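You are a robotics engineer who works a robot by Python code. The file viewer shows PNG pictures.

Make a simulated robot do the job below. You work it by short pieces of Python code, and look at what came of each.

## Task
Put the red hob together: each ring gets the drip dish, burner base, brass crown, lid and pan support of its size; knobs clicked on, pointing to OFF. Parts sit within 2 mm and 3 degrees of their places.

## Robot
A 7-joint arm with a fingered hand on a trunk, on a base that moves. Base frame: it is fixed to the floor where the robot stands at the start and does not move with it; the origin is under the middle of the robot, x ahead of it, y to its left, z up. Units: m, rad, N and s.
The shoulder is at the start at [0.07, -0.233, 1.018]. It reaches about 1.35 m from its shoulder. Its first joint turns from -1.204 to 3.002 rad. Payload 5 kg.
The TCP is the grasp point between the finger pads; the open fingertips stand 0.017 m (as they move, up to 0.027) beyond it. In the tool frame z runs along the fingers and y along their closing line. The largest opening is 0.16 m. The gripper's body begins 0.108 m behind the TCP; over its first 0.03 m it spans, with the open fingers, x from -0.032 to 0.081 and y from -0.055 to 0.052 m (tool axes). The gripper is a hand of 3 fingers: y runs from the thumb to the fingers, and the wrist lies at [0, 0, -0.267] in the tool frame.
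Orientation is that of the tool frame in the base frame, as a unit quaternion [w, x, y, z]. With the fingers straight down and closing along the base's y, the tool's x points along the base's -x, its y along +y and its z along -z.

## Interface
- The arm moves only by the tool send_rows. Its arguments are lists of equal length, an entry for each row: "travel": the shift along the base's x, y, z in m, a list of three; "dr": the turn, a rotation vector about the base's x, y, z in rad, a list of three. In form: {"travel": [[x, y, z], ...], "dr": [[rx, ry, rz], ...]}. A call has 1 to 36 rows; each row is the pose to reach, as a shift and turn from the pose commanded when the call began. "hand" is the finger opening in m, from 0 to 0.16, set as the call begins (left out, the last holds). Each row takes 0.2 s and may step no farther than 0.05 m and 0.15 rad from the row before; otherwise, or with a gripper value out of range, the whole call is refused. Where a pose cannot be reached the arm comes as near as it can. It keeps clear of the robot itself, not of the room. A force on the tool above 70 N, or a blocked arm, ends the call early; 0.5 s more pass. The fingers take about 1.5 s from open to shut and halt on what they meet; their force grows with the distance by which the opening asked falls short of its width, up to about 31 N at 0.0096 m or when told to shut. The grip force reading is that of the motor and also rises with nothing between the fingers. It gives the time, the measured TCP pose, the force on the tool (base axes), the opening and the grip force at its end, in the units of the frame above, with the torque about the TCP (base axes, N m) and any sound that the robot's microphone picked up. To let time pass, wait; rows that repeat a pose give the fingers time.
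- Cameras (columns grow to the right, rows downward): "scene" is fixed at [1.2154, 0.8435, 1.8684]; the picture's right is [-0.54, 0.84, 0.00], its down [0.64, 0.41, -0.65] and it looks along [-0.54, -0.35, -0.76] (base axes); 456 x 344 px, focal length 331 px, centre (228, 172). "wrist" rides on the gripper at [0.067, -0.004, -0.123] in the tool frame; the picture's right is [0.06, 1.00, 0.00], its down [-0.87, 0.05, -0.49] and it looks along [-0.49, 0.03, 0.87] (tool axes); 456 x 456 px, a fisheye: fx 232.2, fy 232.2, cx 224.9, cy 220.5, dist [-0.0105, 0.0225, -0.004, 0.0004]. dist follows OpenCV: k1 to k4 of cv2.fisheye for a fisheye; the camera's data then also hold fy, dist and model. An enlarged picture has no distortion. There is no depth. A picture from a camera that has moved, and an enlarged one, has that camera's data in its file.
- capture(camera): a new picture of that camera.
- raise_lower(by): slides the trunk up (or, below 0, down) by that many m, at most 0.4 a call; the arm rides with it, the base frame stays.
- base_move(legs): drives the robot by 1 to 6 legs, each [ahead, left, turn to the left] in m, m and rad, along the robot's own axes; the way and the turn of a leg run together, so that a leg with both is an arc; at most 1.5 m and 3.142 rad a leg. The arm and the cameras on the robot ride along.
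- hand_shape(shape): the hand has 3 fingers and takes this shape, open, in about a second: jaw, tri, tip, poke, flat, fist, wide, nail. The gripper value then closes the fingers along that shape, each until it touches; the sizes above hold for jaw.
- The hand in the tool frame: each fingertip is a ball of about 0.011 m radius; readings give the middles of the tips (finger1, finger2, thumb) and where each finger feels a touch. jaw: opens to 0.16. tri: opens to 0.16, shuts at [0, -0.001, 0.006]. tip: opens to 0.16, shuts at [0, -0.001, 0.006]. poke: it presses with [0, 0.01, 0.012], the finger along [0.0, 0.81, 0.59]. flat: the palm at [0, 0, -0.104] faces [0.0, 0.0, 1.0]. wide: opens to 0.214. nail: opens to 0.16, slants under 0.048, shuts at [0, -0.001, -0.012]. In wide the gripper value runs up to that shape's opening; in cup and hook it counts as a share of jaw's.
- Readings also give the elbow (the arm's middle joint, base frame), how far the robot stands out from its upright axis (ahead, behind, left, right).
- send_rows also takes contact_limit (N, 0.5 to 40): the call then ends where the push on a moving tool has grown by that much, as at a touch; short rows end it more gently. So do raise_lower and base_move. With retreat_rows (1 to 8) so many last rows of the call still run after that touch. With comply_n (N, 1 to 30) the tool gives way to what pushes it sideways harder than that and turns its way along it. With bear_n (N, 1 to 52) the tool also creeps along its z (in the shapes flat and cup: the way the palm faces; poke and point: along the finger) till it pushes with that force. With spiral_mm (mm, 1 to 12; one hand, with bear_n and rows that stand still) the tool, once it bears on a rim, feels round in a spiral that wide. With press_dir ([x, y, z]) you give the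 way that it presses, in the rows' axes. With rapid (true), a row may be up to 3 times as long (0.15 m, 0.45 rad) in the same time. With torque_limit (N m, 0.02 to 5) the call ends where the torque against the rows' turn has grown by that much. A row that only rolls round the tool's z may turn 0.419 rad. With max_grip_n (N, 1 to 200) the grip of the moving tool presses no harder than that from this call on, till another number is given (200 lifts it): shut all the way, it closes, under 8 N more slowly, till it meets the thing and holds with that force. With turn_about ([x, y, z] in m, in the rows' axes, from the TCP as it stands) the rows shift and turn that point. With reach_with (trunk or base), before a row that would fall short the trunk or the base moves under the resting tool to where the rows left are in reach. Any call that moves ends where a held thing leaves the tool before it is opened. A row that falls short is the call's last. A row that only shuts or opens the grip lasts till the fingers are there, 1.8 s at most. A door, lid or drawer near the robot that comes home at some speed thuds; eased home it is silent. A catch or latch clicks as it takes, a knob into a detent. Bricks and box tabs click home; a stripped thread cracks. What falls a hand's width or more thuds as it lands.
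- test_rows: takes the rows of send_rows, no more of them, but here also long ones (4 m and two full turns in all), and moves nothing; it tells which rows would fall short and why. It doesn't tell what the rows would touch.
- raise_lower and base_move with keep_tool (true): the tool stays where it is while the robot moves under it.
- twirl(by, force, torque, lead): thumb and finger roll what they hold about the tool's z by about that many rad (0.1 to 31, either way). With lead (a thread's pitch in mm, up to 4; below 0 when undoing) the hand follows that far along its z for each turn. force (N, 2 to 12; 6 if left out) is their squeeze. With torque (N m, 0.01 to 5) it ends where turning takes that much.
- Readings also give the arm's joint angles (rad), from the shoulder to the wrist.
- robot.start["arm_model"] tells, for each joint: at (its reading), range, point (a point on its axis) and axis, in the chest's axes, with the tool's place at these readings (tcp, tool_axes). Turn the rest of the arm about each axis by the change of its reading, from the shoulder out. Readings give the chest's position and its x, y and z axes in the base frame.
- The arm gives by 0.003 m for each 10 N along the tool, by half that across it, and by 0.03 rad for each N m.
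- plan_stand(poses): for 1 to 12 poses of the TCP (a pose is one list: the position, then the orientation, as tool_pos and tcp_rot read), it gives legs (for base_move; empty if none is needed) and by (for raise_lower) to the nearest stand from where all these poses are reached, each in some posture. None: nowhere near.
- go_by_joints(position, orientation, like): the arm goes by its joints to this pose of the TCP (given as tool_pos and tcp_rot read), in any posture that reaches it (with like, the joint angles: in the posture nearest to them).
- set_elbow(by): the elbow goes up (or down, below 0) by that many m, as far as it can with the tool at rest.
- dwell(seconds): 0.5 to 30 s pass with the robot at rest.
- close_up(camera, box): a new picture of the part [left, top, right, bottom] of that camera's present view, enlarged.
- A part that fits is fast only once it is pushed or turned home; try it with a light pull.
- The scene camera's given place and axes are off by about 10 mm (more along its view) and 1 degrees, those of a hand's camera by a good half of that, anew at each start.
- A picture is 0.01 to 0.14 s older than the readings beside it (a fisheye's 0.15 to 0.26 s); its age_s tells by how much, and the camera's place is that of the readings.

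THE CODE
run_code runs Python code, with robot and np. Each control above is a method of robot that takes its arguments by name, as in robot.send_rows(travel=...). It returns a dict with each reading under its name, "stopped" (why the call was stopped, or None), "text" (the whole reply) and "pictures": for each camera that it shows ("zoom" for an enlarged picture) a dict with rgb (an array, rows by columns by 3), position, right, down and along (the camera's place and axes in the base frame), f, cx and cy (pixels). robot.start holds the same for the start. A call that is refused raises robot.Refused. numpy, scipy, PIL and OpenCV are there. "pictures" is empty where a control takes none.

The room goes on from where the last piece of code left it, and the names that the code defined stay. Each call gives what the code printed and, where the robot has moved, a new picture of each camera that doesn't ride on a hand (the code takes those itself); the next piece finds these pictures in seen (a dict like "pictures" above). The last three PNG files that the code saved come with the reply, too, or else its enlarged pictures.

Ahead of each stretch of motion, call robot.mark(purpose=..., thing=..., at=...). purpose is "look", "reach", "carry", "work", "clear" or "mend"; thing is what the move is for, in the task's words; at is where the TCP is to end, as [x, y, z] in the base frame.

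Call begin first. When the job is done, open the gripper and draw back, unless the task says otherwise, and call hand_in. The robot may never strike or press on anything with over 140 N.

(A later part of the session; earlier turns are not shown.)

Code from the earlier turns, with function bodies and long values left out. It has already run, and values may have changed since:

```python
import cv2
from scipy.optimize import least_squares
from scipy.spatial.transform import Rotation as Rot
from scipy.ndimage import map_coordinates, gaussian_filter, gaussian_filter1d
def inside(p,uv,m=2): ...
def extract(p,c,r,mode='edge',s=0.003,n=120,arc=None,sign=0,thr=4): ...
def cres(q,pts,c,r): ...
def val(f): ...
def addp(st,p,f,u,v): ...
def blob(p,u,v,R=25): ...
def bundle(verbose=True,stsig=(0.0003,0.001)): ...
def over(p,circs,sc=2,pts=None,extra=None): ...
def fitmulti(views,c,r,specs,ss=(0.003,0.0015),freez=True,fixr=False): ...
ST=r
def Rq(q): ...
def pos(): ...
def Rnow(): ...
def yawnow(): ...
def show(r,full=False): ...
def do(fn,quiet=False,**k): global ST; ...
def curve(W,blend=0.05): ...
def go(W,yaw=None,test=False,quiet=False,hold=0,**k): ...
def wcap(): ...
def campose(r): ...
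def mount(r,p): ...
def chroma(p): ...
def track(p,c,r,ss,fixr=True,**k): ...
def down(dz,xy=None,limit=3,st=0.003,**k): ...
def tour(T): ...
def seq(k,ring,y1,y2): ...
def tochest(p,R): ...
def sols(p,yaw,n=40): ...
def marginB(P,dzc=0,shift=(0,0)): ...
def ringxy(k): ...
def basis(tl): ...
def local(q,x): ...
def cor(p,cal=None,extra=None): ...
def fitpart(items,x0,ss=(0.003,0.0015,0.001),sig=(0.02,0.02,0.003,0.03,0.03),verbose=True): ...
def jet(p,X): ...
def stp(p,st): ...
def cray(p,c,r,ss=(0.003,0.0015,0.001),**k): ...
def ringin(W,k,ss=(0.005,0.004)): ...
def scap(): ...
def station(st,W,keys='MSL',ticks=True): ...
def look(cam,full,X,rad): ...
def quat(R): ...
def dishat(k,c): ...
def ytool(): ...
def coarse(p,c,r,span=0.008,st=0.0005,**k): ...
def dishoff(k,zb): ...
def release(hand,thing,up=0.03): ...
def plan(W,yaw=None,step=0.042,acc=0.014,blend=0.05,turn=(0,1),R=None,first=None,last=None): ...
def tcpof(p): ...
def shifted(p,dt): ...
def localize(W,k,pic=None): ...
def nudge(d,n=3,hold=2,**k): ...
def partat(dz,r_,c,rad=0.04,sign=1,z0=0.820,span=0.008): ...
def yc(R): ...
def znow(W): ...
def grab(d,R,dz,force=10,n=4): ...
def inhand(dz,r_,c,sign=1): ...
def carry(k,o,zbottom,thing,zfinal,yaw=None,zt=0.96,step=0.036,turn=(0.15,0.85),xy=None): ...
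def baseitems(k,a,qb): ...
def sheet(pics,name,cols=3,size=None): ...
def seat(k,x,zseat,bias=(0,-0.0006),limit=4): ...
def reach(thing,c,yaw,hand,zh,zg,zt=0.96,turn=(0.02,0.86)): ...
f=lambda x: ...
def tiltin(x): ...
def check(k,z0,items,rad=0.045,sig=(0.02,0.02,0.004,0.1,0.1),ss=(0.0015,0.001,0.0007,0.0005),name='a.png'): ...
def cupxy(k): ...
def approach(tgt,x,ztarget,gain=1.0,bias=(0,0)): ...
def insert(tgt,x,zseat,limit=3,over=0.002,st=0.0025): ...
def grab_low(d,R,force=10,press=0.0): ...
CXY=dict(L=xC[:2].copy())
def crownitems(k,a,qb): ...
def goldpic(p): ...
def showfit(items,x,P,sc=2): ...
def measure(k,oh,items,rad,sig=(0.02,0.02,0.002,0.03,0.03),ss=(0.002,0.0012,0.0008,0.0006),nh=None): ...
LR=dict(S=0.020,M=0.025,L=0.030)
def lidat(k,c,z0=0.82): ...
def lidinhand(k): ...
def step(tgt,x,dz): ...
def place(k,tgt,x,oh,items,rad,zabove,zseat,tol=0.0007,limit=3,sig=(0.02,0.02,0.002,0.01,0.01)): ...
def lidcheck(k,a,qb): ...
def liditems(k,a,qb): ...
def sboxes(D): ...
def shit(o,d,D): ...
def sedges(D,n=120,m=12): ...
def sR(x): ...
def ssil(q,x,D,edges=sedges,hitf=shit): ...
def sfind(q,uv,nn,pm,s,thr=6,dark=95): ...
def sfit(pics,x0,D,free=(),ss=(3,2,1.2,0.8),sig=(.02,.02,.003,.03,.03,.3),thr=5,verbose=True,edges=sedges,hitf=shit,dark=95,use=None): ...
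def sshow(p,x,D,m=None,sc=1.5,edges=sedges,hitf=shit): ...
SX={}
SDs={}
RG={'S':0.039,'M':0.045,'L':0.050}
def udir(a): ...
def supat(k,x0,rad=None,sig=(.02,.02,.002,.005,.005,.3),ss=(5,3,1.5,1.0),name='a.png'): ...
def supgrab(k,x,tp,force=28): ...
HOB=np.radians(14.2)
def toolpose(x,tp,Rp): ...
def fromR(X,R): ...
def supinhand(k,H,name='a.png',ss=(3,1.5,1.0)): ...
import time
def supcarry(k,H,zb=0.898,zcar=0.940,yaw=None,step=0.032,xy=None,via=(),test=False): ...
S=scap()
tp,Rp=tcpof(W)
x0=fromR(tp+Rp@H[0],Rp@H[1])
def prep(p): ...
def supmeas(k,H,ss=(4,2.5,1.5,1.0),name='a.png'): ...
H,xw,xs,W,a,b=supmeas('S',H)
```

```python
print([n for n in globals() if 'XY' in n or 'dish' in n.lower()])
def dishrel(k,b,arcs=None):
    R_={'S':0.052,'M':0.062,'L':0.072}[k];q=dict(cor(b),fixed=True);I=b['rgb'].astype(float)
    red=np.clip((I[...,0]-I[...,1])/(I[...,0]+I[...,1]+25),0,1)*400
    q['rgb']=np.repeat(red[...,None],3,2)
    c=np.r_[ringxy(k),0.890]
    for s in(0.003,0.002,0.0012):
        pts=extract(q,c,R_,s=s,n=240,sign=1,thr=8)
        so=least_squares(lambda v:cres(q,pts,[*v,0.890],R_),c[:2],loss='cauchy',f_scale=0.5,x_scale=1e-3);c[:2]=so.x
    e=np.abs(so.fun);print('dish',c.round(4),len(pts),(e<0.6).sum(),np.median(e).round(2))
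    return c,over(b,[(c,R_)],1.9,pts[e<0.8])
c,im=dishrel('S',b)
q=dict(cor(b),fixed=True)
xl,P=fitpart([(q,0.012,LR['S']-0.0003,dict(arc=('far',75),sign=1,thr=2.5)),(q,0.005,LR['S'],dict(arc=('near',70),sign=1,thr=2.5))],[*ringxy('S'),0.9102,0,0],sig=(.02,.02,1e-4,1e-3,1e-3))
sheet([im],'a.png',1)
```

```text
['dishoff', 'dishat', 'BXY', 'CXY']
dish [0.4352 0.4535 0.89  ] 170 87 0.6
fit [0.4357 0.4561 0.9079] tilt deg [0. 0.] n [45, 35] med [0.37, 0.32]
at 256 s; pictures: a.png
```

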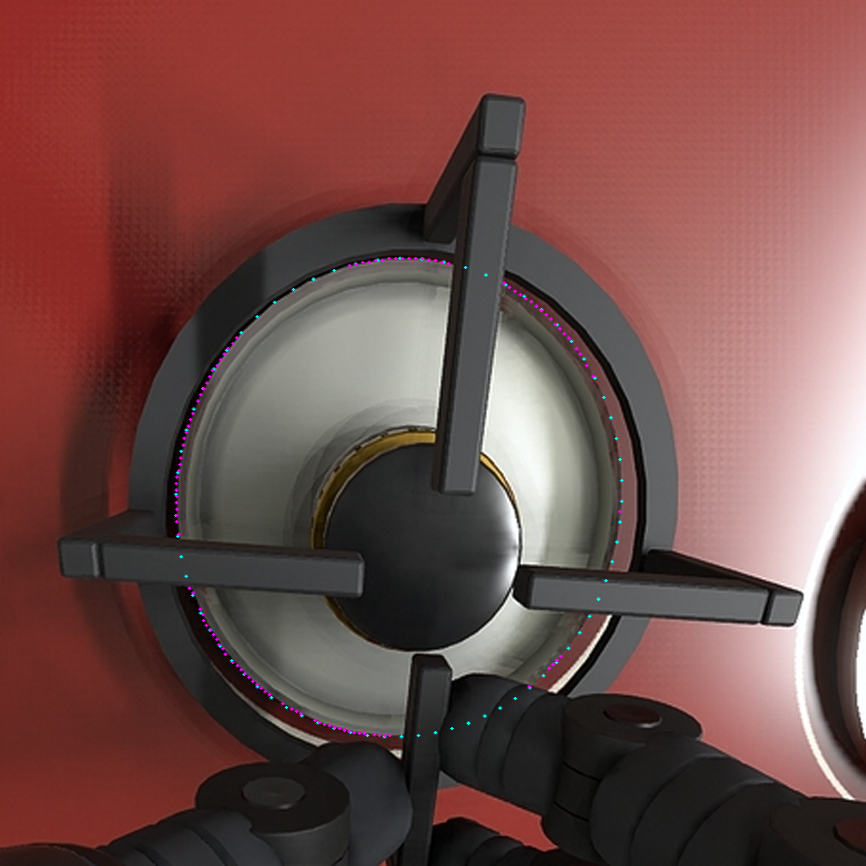

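```python
def supstep(x,e,z,level=True,n=3,hold=2,**k):
    Rd=Rot.from_euler('z',x[5]).as_matrix();dR=Rd@sR(x).T if level else np.eye(3);rv=Rot.from_matrix(dR).as_rotvec()
    arm=-Rnow()@H[0];d=np.r_[e,z-x[2]]+dR@arm-arm
    print('move',(d*1e3).round(1),'turn',np.degrees(rv).round(2))
    f=np.r_[np.linspace(0,1,n+1)[1:],np.ones(hold)];fx=np.minimum(1,f*1.5)
    dl=np.r_[d[:2],d[2]-(z-x[2])]
    return do('send_rows',quiet=True,travel=(np.outer(fx,dl)+np.outer(f,[0,0,z-x[2]])).round(5).tolist(),dr=np.outer(fx,rv).round(5).tolist(),**k)
xb=xw.copy();xb[3:5]=(2*xw[3:5]+xs[3:5])/3
supstep(xb,[-0.0012,-0.0004],0.8932)
H,xw,xs,W,a,b=supmeas('S',H,ss=(2.5,1.5,1.0))
c,im=dishrel('S',b);print('support-dish',((xw[:2]-c[:2])*1e3).round(1),'scene: support-ring',((xs[:2]-ringxy('S'))*1e3).round(1));sheet([im],'b.png',1)
```

```text
move [ 0.3 -1.1 -5.3] turn [ 0.63  1.45 -0.  ]
sfit [0.436  0.4537 0.8933] tilt [-0.42 -0.09] yaw 14.27 n [245] med [0.42] {}
in hand [37.9 -4.4 61.6] rot [-3.64 -3.38 -0.84]
sfit [0.4346 0.4541 0.8925] tilt [-0.24  0.07] yaw 14.35 n [178] med [0.35] {}
dish [0.4354 0.4538 0.89  ] 187 128 0.36
support-dish [ 0.7 -0.2] scene: support-ring [-0.5 -1.6]
at 257 s; pictures: scene, a.png, b.png
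```

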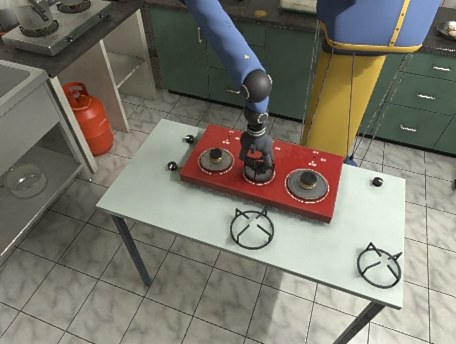

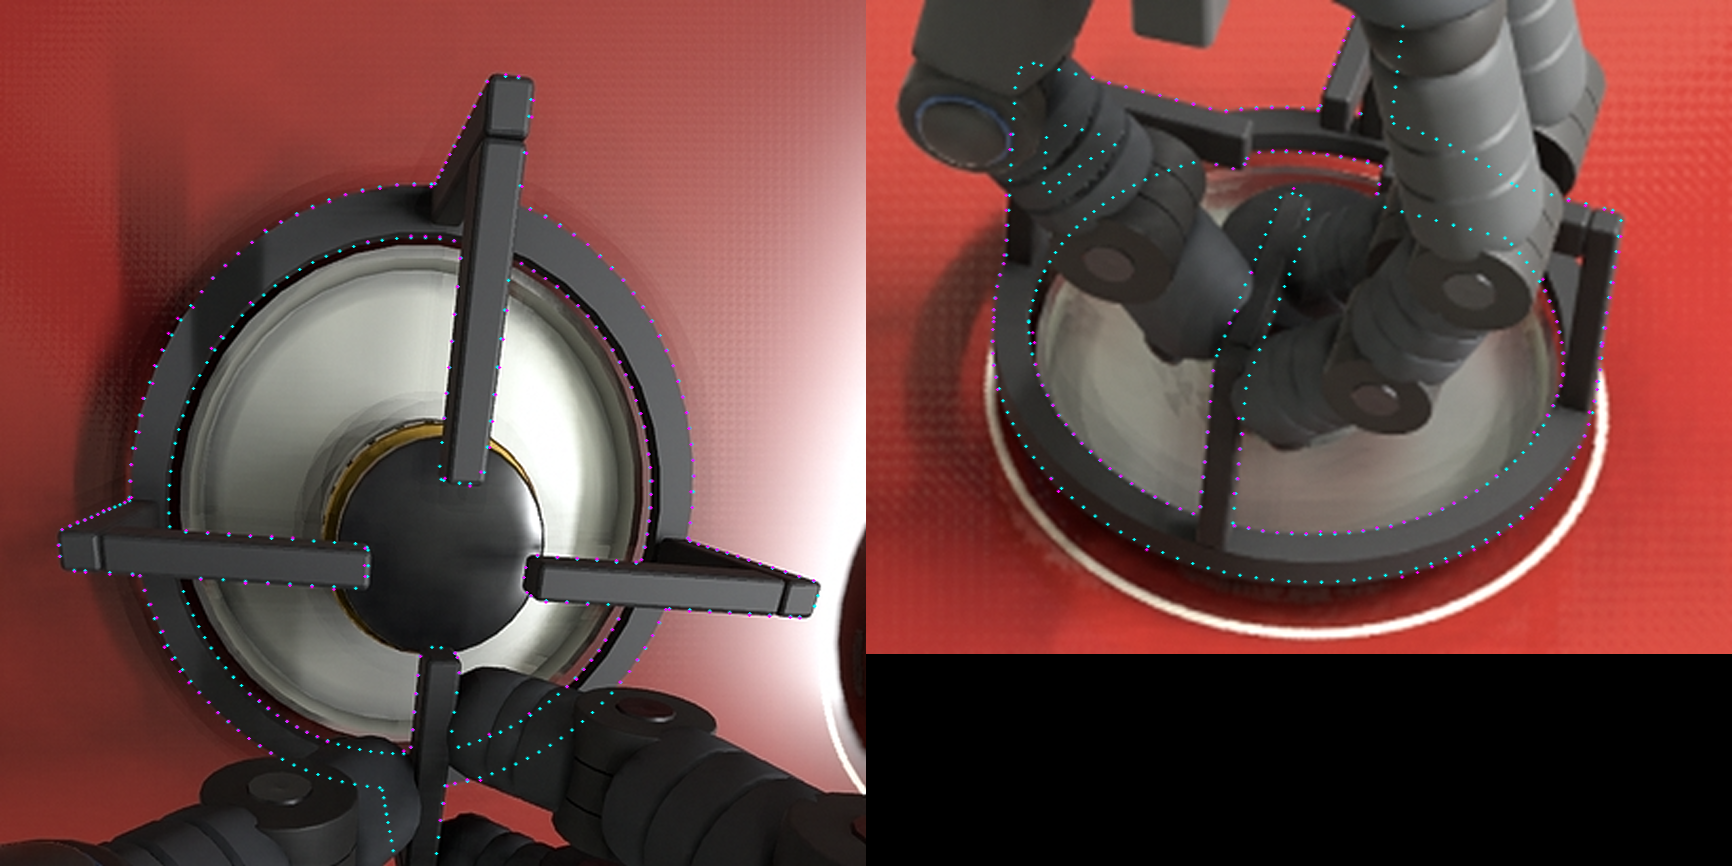

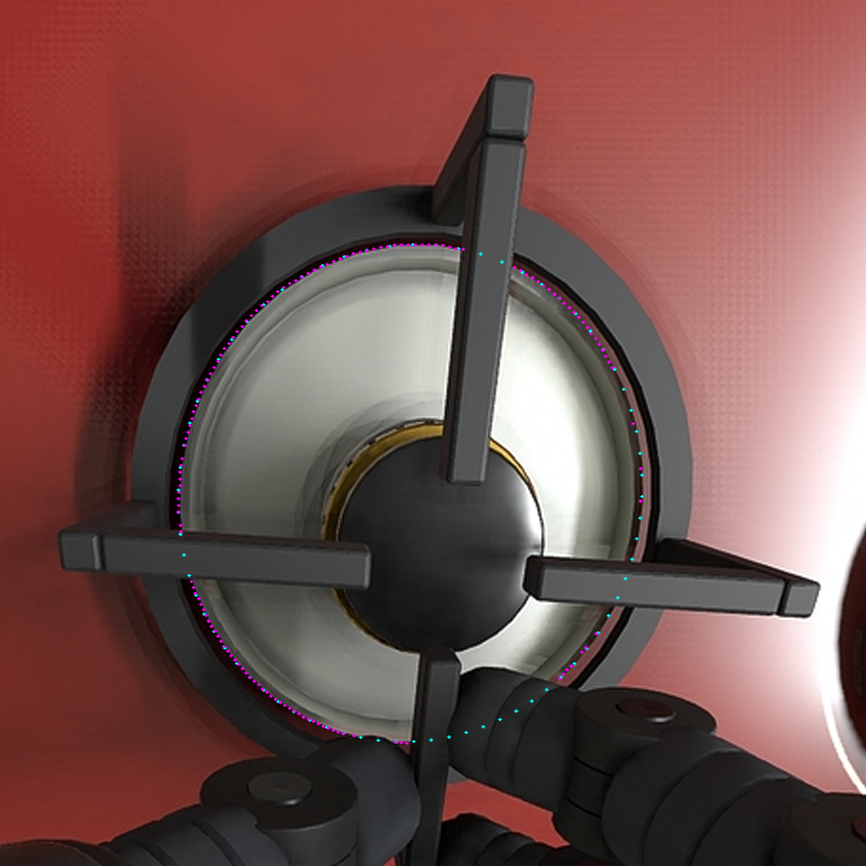

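```python
z0=pos()[2];dz=0.893-0.8795+0.0015
T=[[-0.0002,0,-0.003],[-0.0003,0,-0.006],[-0.0003,0.0003,-0.009],[-0.0003,0.0004,-0.0115],[-0.0003,0.0004,-0.0135],[-0.0003,0.0004,-dz]]
r=do('send_rows',travel=T,dr=[[0,0,0]]*len(T),contact_limit=2.5)
print('sank',z0-pos()[2])
H,xw,xs,W,a,b=supmeas('S',H,ss=(2.5,1.5,1.0))
c,im=dishrel('S',b);print('support-dish',((xw[:2]-c[:2])*1e3).round(1),'scene: support-ring',((xs[:2]-ringxy('S'))*1e3).round(1))
```

```text
t: 259.3; tool_pos: [0.4772, 0.4662, 0.9397]; force: [-0.5, -0.3, -1.5]; torque: [0.02, -0.08, 0.0]; gripper_width: 0.0015; finger_force: 28.3; fingertips: [[0.0154, 0.01, 0.0056], [-0.0154, 0.01, 0.0067], [-0.0004, -0.0122, 0.0038]]; touch: [[0.015, 0.003, 0.0059], [-0.0151, 0.0019, 0.0058], [-0.0006, -0.0034, 0.0049]]; joint angles: [1.569, 1.059, -1.915, 1.763, -1.216, 0.009, 0.904]; joints allow a turn about the tool's z of: [2.094, -4.014]; stopped in row 6: the force on the tool changed by as much as was asked; the commanded pose now lies on the row's line, as far along as the tool got | yaw 15.10 lean [-68.3  43.3]
sank 0.013000000000000012
sfit [0.4364 0.4537 0.8789] tilt [-0.27  0.18] yaw 14.33 n [219] med [0.47] {}
in hand [38.1 -4.5 60.8] rot [-3.79 -3.17 -0.82]
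sfit [0.4367 0.4557 0.8815] tilt [ 0.   -0.07] yaw 14.38 n [186] med [0.48] {}
dish [0.433  0.4595 0.89  ] 50 14 1.24
support-dish [ 3.4 -5.8] scene: support-ring [1.6 0. ]
at 259 s; pictures: scene, a.png
```

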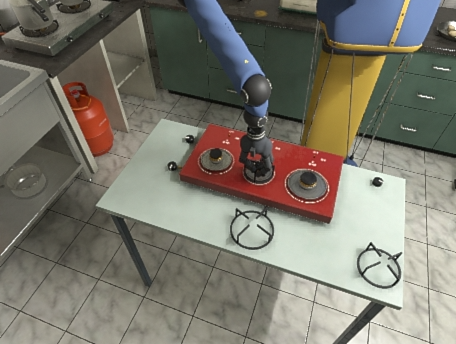

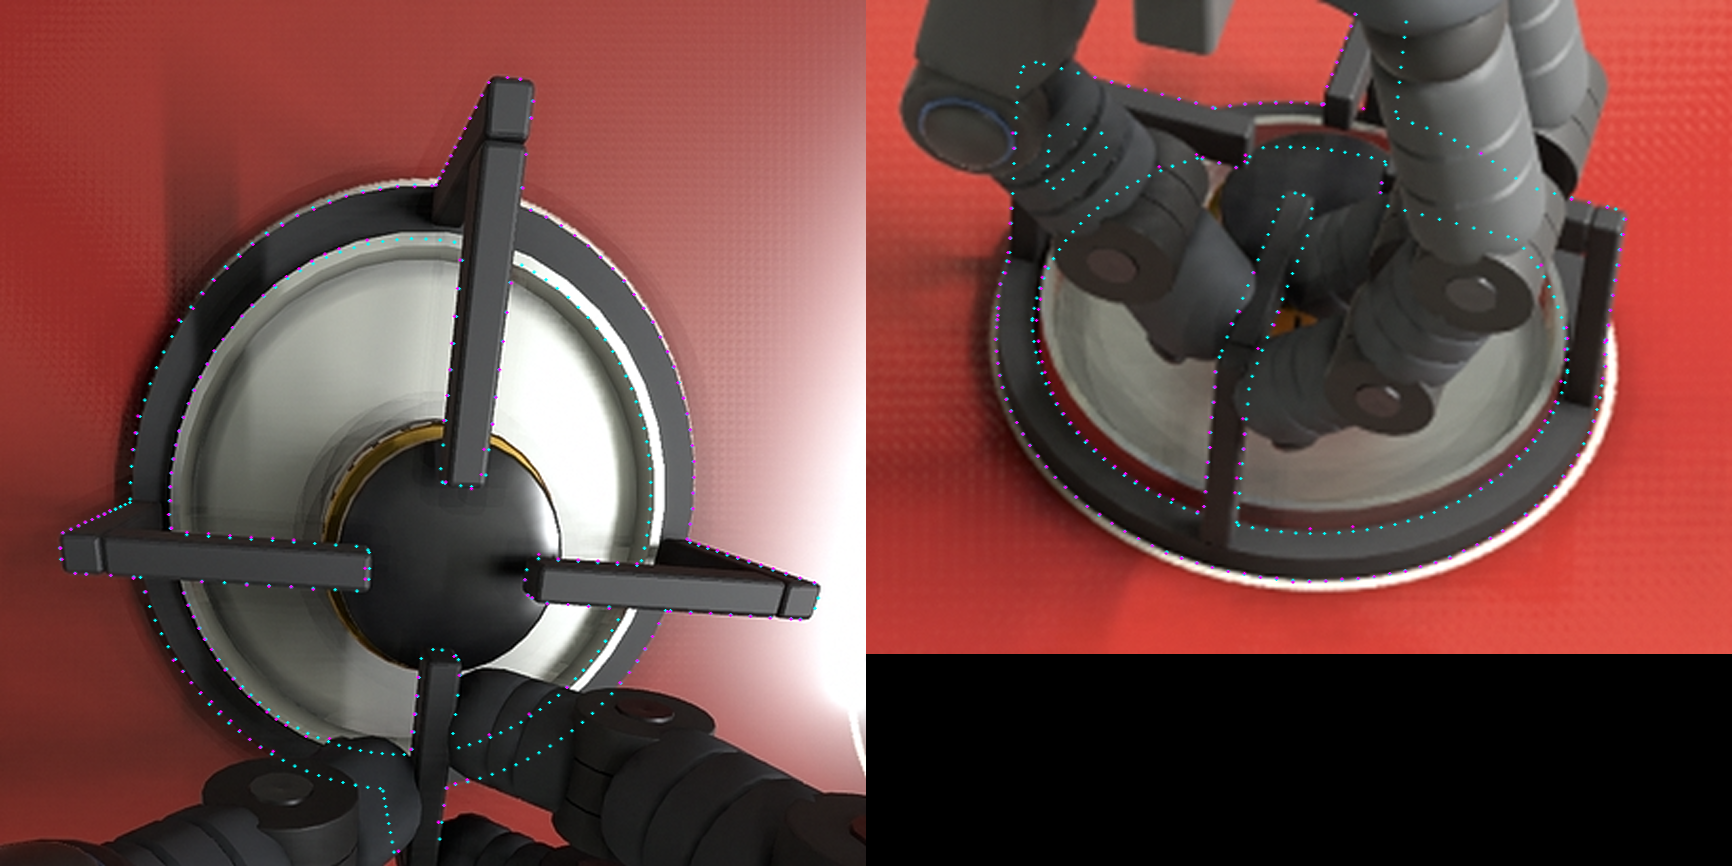

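```python
def supcheck(k,name='a.png',yaw=None):
    W=wcap();S=scap();D=SDs[k];x0=np.r_[ringxy(k),0.8797,0,0,HOB if yaw is None else yaw]
    a=look('scene',S,x0[:3]+[0,0,0.018],D['Ro']+0.02);b=look('wrist',W,x0[:3]+[0,0,0.01],D['Ro']+0.01)
    use=lambda qi,K:(K!=2)&(K!=3)
    xs,_,Ms=sfit([prep(a)],x0,D,ss=(2.5,1.5,1.0),sig=(.005,.005,.00005,.03,.03,.05),dark=125,use=use)
    xw,_,Mw=sfit([prep(b)],xs,D,ss=(3,1.5,1.0),sig=(.005,.005,.002,.03,.03,.05),dark=115,use=use)
    print('scene: off ring',((xs[:2]-ringxy(k))*1e3).round(1))
    sheet([sshow(b,xw,D,Mw[0],1.9),sshow(a,xs,D,Ms[0],1.9)],name,2);return xs,xw,a,b
release(0.03,'small pan support',up=0.035);show(ST)
xs,xw,a,b=supcheck('S')
sheet([cv2.resize(p['rgb'],None,fx=1.9,fy=1.9,interpolation=cv2.INTER_CUBIC) for p in(b,a)],'b.png',2)
```

```text
t: 261.6; tool_pos: [0.4761, 0.4658, 0.973]; force: [0.7, -0.3, 0.3]; torque: [0.02, -0.05, 0.01]; gripper_width: 0.0295; finger_force: 0.0; fingertips: [[0.0153, 0.0248, 0.0067], [-0.0148, 0.0246, 0.006], [-0.0007, -0.0269, 0.0051]]; joint angles: [1.606, 1.073, -1.888, 1.785, -1.271, 0.03, 0.916]; joints allow a turn about the tool's z of: [2.094, -4.014] | yaw 15.09 lean [-70.8  47. ]
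sfit [0.4356 0.4551 0.8797] tilt [ 0.44 -0.07] yaw 14.44 n [154] med [0.31] {}
sfit [0.4354 0.4552 0.8801] tilt [0.12 0.06] yaw 14.3 n [209] med [0.43] {}
scene: off ring [ 0.5 -0.6]
at 262 s; pictures: scene, a.png, b.png
```

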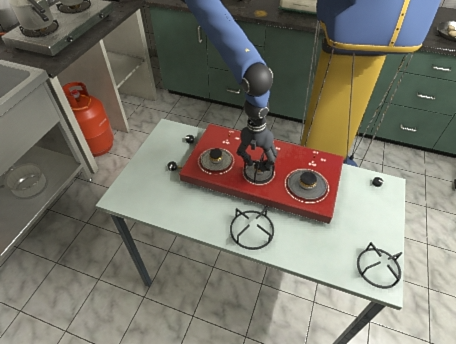

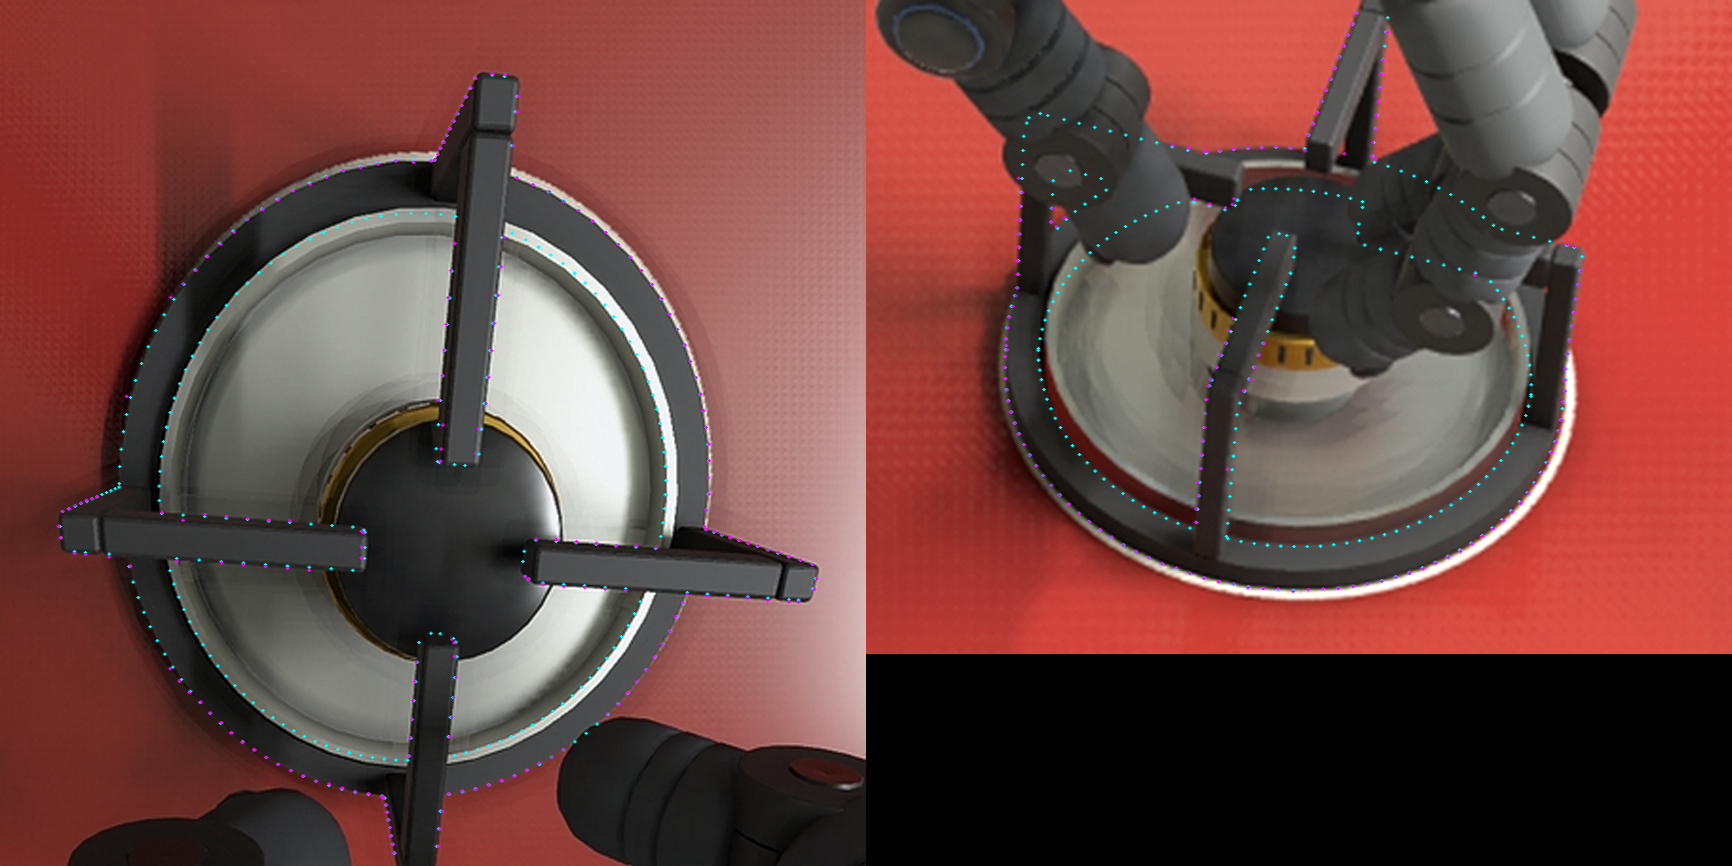

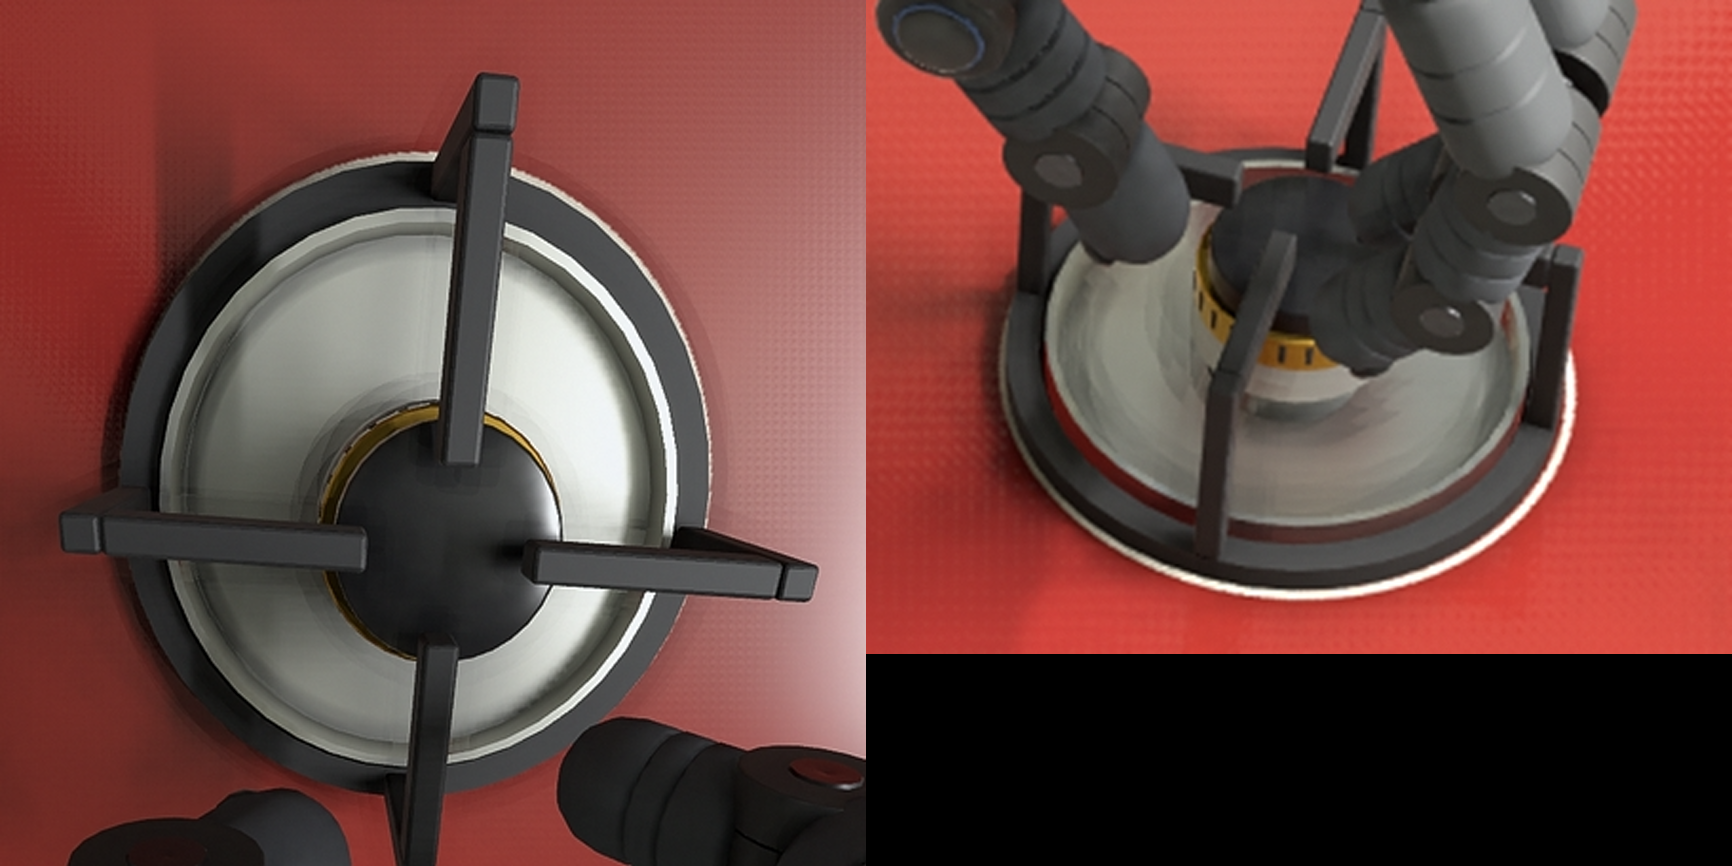

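```python
RG['L']=0.048;RG['M']=0.0435
yw=SX['L'][5];c=SX['L'][:2]+RG['L']*udir(yw);print(c,pos())
r=reach('large pan support',c,np.degrees(yw),0.03,0.912,0.880,zt=0.975)
x,tp,Rp=supat('L',SX['L'])
print('tcp pic',tp,'yaw pic',np.degrees(np.arctan2(-Rp[1,0],-Rp[0,0])),'grip point off',((x[:2]+RG['L']*udir(x[5])-tp[:2])*1e3).round(1))
```

```text
[0.68736003 0.54459514] [0.4761 0.4658 0.973 ]
t: 263.9; tool_pos: [0.6884, 0.5444, 0.9126]; force: [-0.2, -0.3, 0.5]; torque: [0.01, -0.02, -0.01]; gripper_width: 0.0295; finger_force: 0.1; fingertips: [[0.0153, 0.0248, 0.0067], [-0.0148, 0.0246, 0.006], [-0.0007, -0.0269, 0.0051]]; joint angles: [1.525, 0.695, -1.95, 1.075, -1.196, 0.154, 1.063]; joints allow a turn about the tool's z of: [2.094, -4.363] | yaw -9.64 lean [-4.3 -3.7]
sfit [0.6418 0.5521 0.8177] tilt [-0.17  0.  ] yaw -9.33 n [312] med [0.27] {}
tcp pic [0.68929568 0.54521171 0.91330542] yaw pic -9.640486711777557 grip point off [-0.1 -0.8]
at 264 s; pictures: scene, a.png
```

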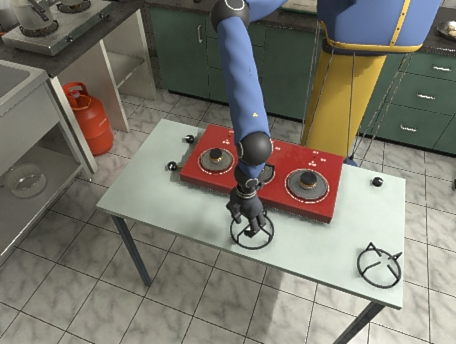

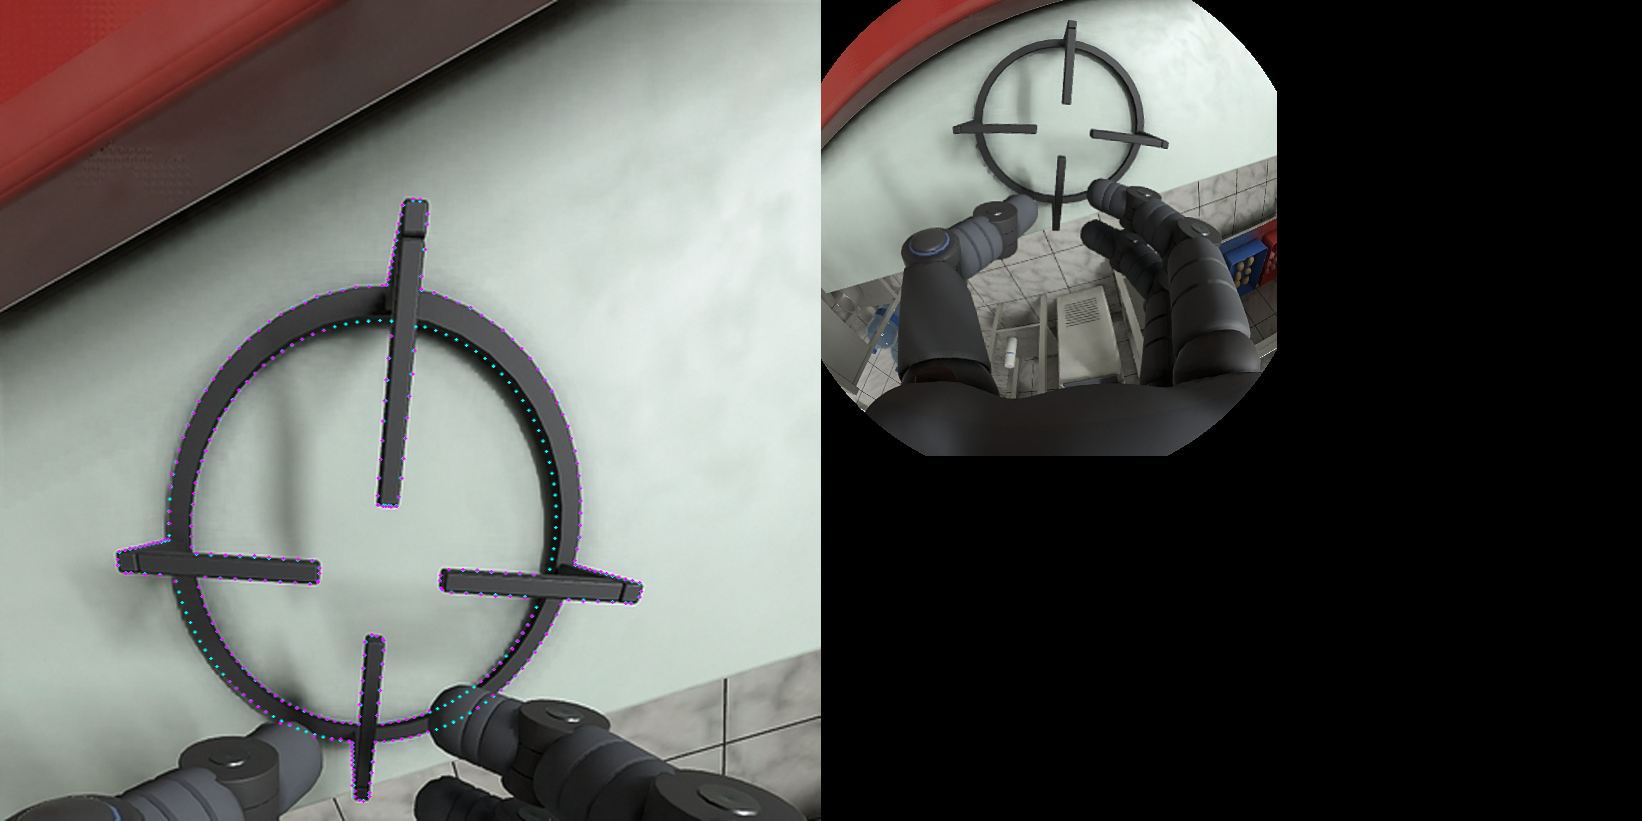

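```python
r=supgrab('L',x,tp,force=32)
x,tp,Rp=supat('L',np.r_[x[:2],0.82,x[3:]],ss=(3,1.5,1.0))
H0=toolpose(x,tp,Rp);print('in hand',(H0[0]*1e3).round(1),np.degrees(Rot.from_matrix(np.diag([-1.,1,-1])@H0[1]).as_rotvec()).round(2))
assert 0.0575<H0[0][2]<0.0625 and ST['finger_force']>25 and all(t is not None for t in ST['touch'])
t=ringxy('L')+0.049*udir(HOB)
robot.mark(purpose='carry',thing='large pan support',at=[*t,0.939])
r=nudge([0,0,0.022],n=4,hold=1)
H,x=supinhand('L',H0,ss=(6,4,2,1.2,1))
```

```text
at [0.6855 0.543  0.8813] [0.1, 0.0, 0.8] None
t: 267.5; tool_pos: [0.6859, 0.5444, 0.8804]; force: [0.3, 0.2, -0.1]; mean force: [0.3, 0.11, -0.01]; torque: [0.05, 0.03, -0.04]; gripper_width: 0.0026; finger_force: 30.8; fingertips: [[0.0151, 0.0116, 0.0057], [-0.0149, 0.0105, 0.0055], [-0.0002, -0.0117, 0.0038]]; touch: [[0.0156, 0.0044, 0.0061], [-0.0147, 0.0041, 0.0058], [0.0003, -0.0017, 0.0041]]; joint angles: [1.482, 0.686, -1.944, 1.052, -1.161, 0.143, 1.056]; joints allow a turn about the tool's z of: [2.094, -4.363] | yaw -9.52 lean [-4.2 -1.7]
sfit [0.6403 0.5514 0.8201] tilt [-0.23  0.03] yaw -9.67 n [264] med [0.19] {}
in hand [45.9 -0.2 60.4] [ 0.04 -0.33 -0.  ]
t: 268.7; tool_pos: [0.6867, 0.5426, 0.9024]; force: [-0.8, 0.0, -3.0]; torque: [0.02, -0.13, -0.02]; gripper_width: 0.0028; finger_force: 31.0; fingertips: [[0.0146, 0.012, 0.0061], [-0.0149, 0.0105, 0.0055], [-0.0002, -0.0117, 0.0038]]; touch: [[0.0153, 0.0037, 0.0055], [-0.0147, 0.0044, 0.0056], [-0.0005, -0.0016, 0.0033]]; joint angles: [1.525, 0.696, -1.969, 1.084, -1.175, 0.155, 1.075]; joints allow a turn about the tool's z of: [2.094, -4.363] | yaw -9.64 lean [-0.3 -4. ]
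sfit [0.6436 0.548  0.8389] tilt [-2.95  3.09] yaw -10.46 n [274] med [0.25] {}
in hand [43.  -1.8 62.9] rot [-2.41 -3.26 -0.86]
at 269 s; pictures: scene, a.png
```

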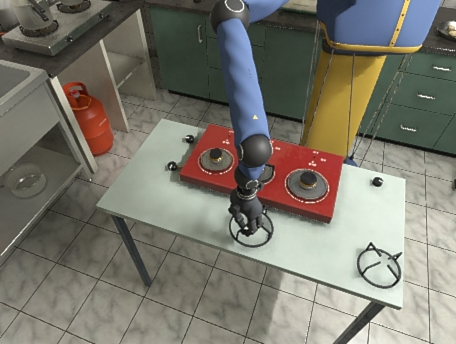

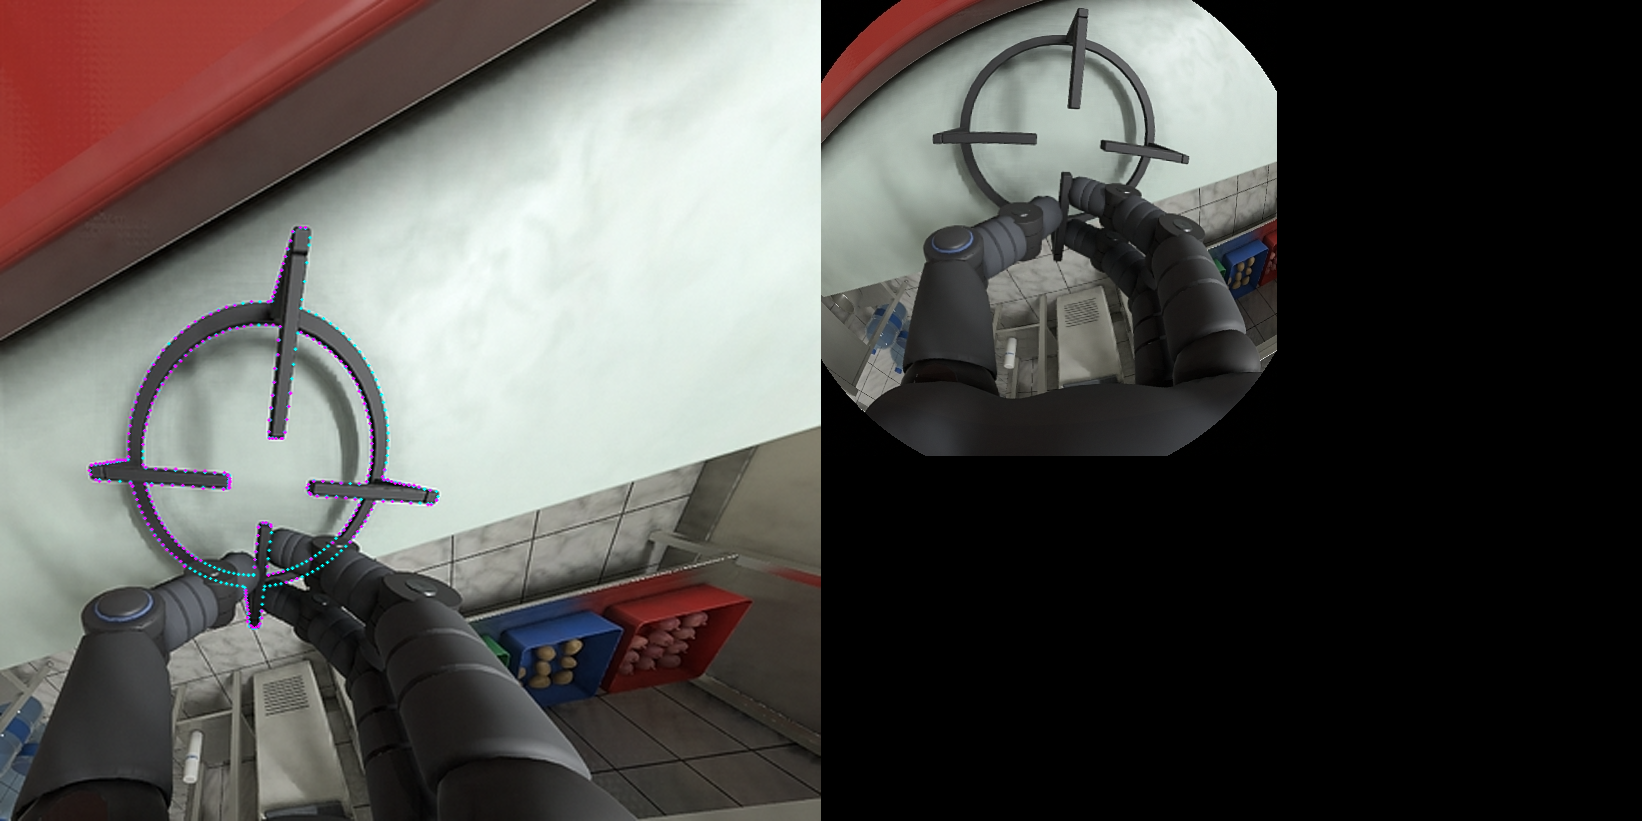

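```python
def creep(H,rv=(-1.0,-1.4,0)):
    F=np.diag([-1.,1,-1]);dR=F@Rot.from_rotvec(np.radians(rv)).as_matrix()@F;g=np.array([0,0,0.006]);return g+dR@(H[0]-g),dR@H[1]
Hp=creep(H);print((Hp[0]*1e3).round(1))
def supmeas(k,H,ss=(4,2.5,1.5,1.0),name='a.png'):
    W=wcap();S=scap();tp,Rp=tcpof(W);x0=fromR(tp+Rp@H[0],Rp@H[1]);D=SDs[k]
    b=look('wrist',W,x0[:3]+[0,0,0.0],D['Ro']+0.008);a=look('scene',S,x0[:3]+[0,0,0.01],D['Ro']+0.014)
    xw,_,Mw=sfit([prep(b)],x0,D,ss=ss,sig=(.006,.006,.003,.1,.1,.1),dark=115)
    H=toolpose(xw,tp,Rp);print('in hand',(H[0]*1e3).round(1),'rot',np.degrees(Rot.from_matrix(np.diag([-1.,1,-1])@H[1]).as_rotvec()).round(2))
    xs,_,Ms=sfit([prep(a)],xw,D,ss=(2.5,1.5,1.0),sig=(.005,.005,.0003,.01,.01,.01),dark=125)
    ims=[sshow(b,xw,D,Mw[0],1.9),sshow(a,xs,D,Ms[0],1.9)];sheet(ims,name,2)
    return H,xw,xs,W,a,b
r=supcarry('L',Hp,zb=0.8985,zcar=0.946)
H,xw,xs,W,a,b=supmeas('L',Hp)
c,im=dishrel('L',b);print('support-dish',((xw[:2]-c[:2])*1e3).round(1),'scene: support-ring',((xs[:2]-ringxy('L'))*1e3).round(1));sheet([im],'b.png',1)
```

```text
[41.6 -2.8 63.9]
t: 272.6; tool_pos: [0.4344, 0.6543, 0.958]; force: [0.0, -0.1, -2.3]; mean force: [0.5, 0.25, -2.88]; torque: [0.03, -0.11, 0.01]; gripper_width: 0.0028; finger_force: 31.2; fingertips: [[0.0146, 0.012, 0.0061], [-0.0149, 0.0105, 0.0055], [-0.0002, -0.0117, 0.0038]]; touch: [[0.0153, 0.0038, 0.0062], [-0.0153, 0.0044, 0.0045], [-0.0003, -0.0021, 0.0041]]; joint angles: [1.625, 0.759, -1.972, 1.737, -1.176, 0.077, 1.18]; joints allow a turn about the tool's z of: [1.92, -4.363] | yaw 15.03 lean [-98.4  43.3]
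sfit [0.3901 0.6432 0.8976] tilt [ 0.27 -0.22] yaw 14.33 n [256] med [0.42] {}
in hand [41.7 -3.1 63.6] rot [-3.51 -4.54 -0.71]
sfit [0.3879 0.6429 0.8977] tilt [ 0.54 -0.21] yaw 14.36 n [282] med [0.48] {}
dish [0.392  0.6409 0.89  ] 105 85 0.27
support-dish [-2.   2.2] scene: support-ring [-1.8  2.7]
at 273 s; pictures: scene, a.png, b.png
```

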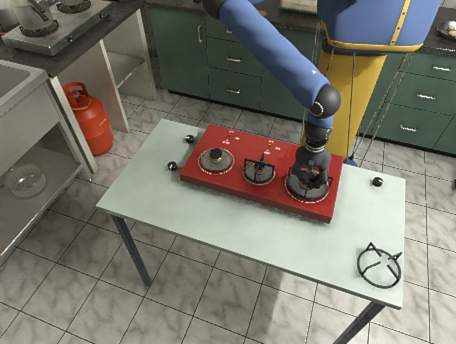

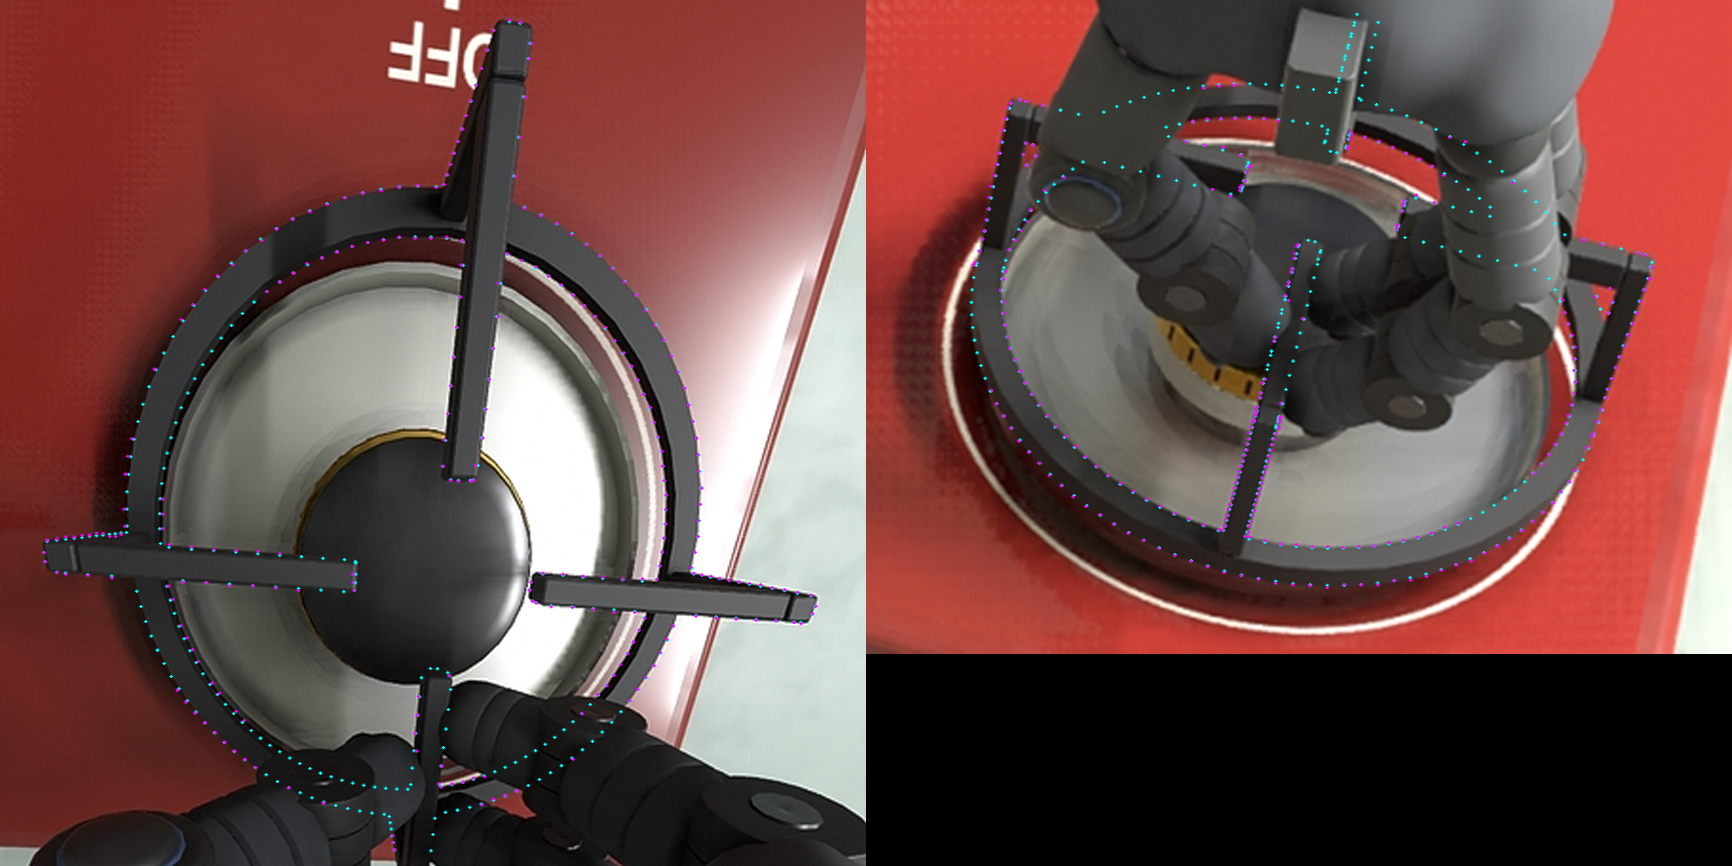

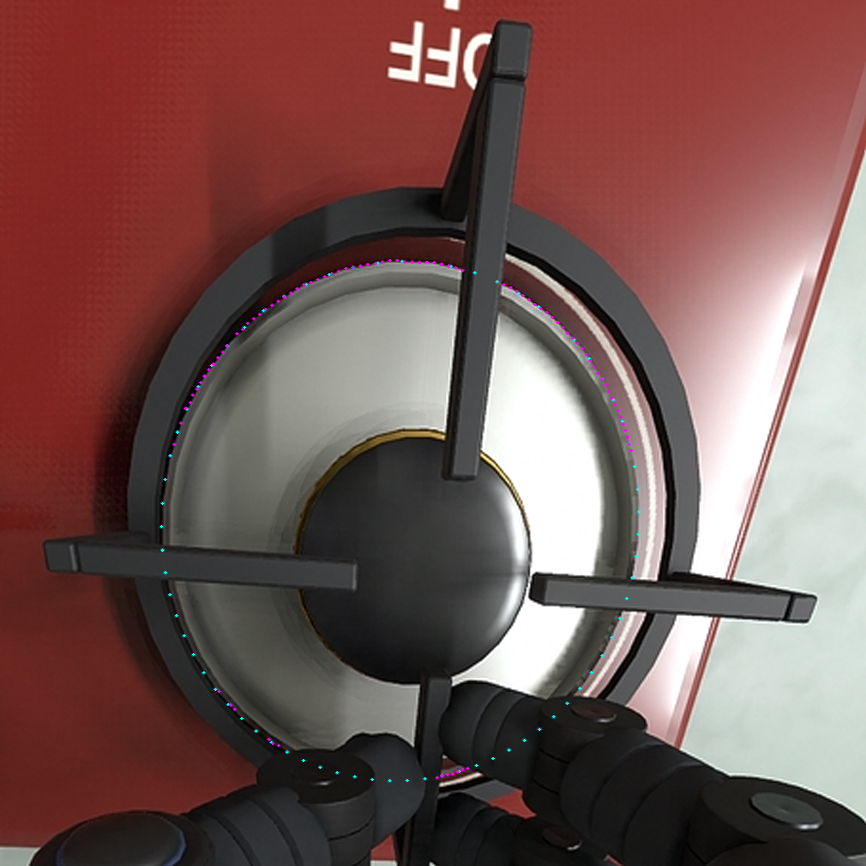

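```python
supstep(xw,[0.0021,-0.0017],0.8935,level=False)
H,xw,xs,W,a,b=supmeas('L',H,ss=(2.5,1.5,1.0))
c,im=dishrel('L',b);print('support-dish',((xw[:2]-c[:2])*1e3).round(1),'scene: support-ring',((xs[:2]-ringxy('L'))*1e3).round(1));sheet([im],'b.png',1)
```

```text
move [ 2.1 -1.7 -4.1] turn [0. 0. 0.]
sfit [0.3918 0.6398 0.8943] tilt [ 0.26 -0.36] yaw 14.47 n [236] med [0.39] {}
in hand [41.7 -3.2 63.6] rot [-3.46 -4.54 -0.63]
sfit [0.391  0.6398 0.8943] tilt [ 0.51 -0.22] yaw 14.8 n [258] med [0.43] {}
dish [0.3909 0.6398 0.89  ] 169 88 0.57
support-dish [0.8 0. ] scene: support-ring [ 1.2 -0.5]
at 274 s; pictures: scene, a.png, b.png
```

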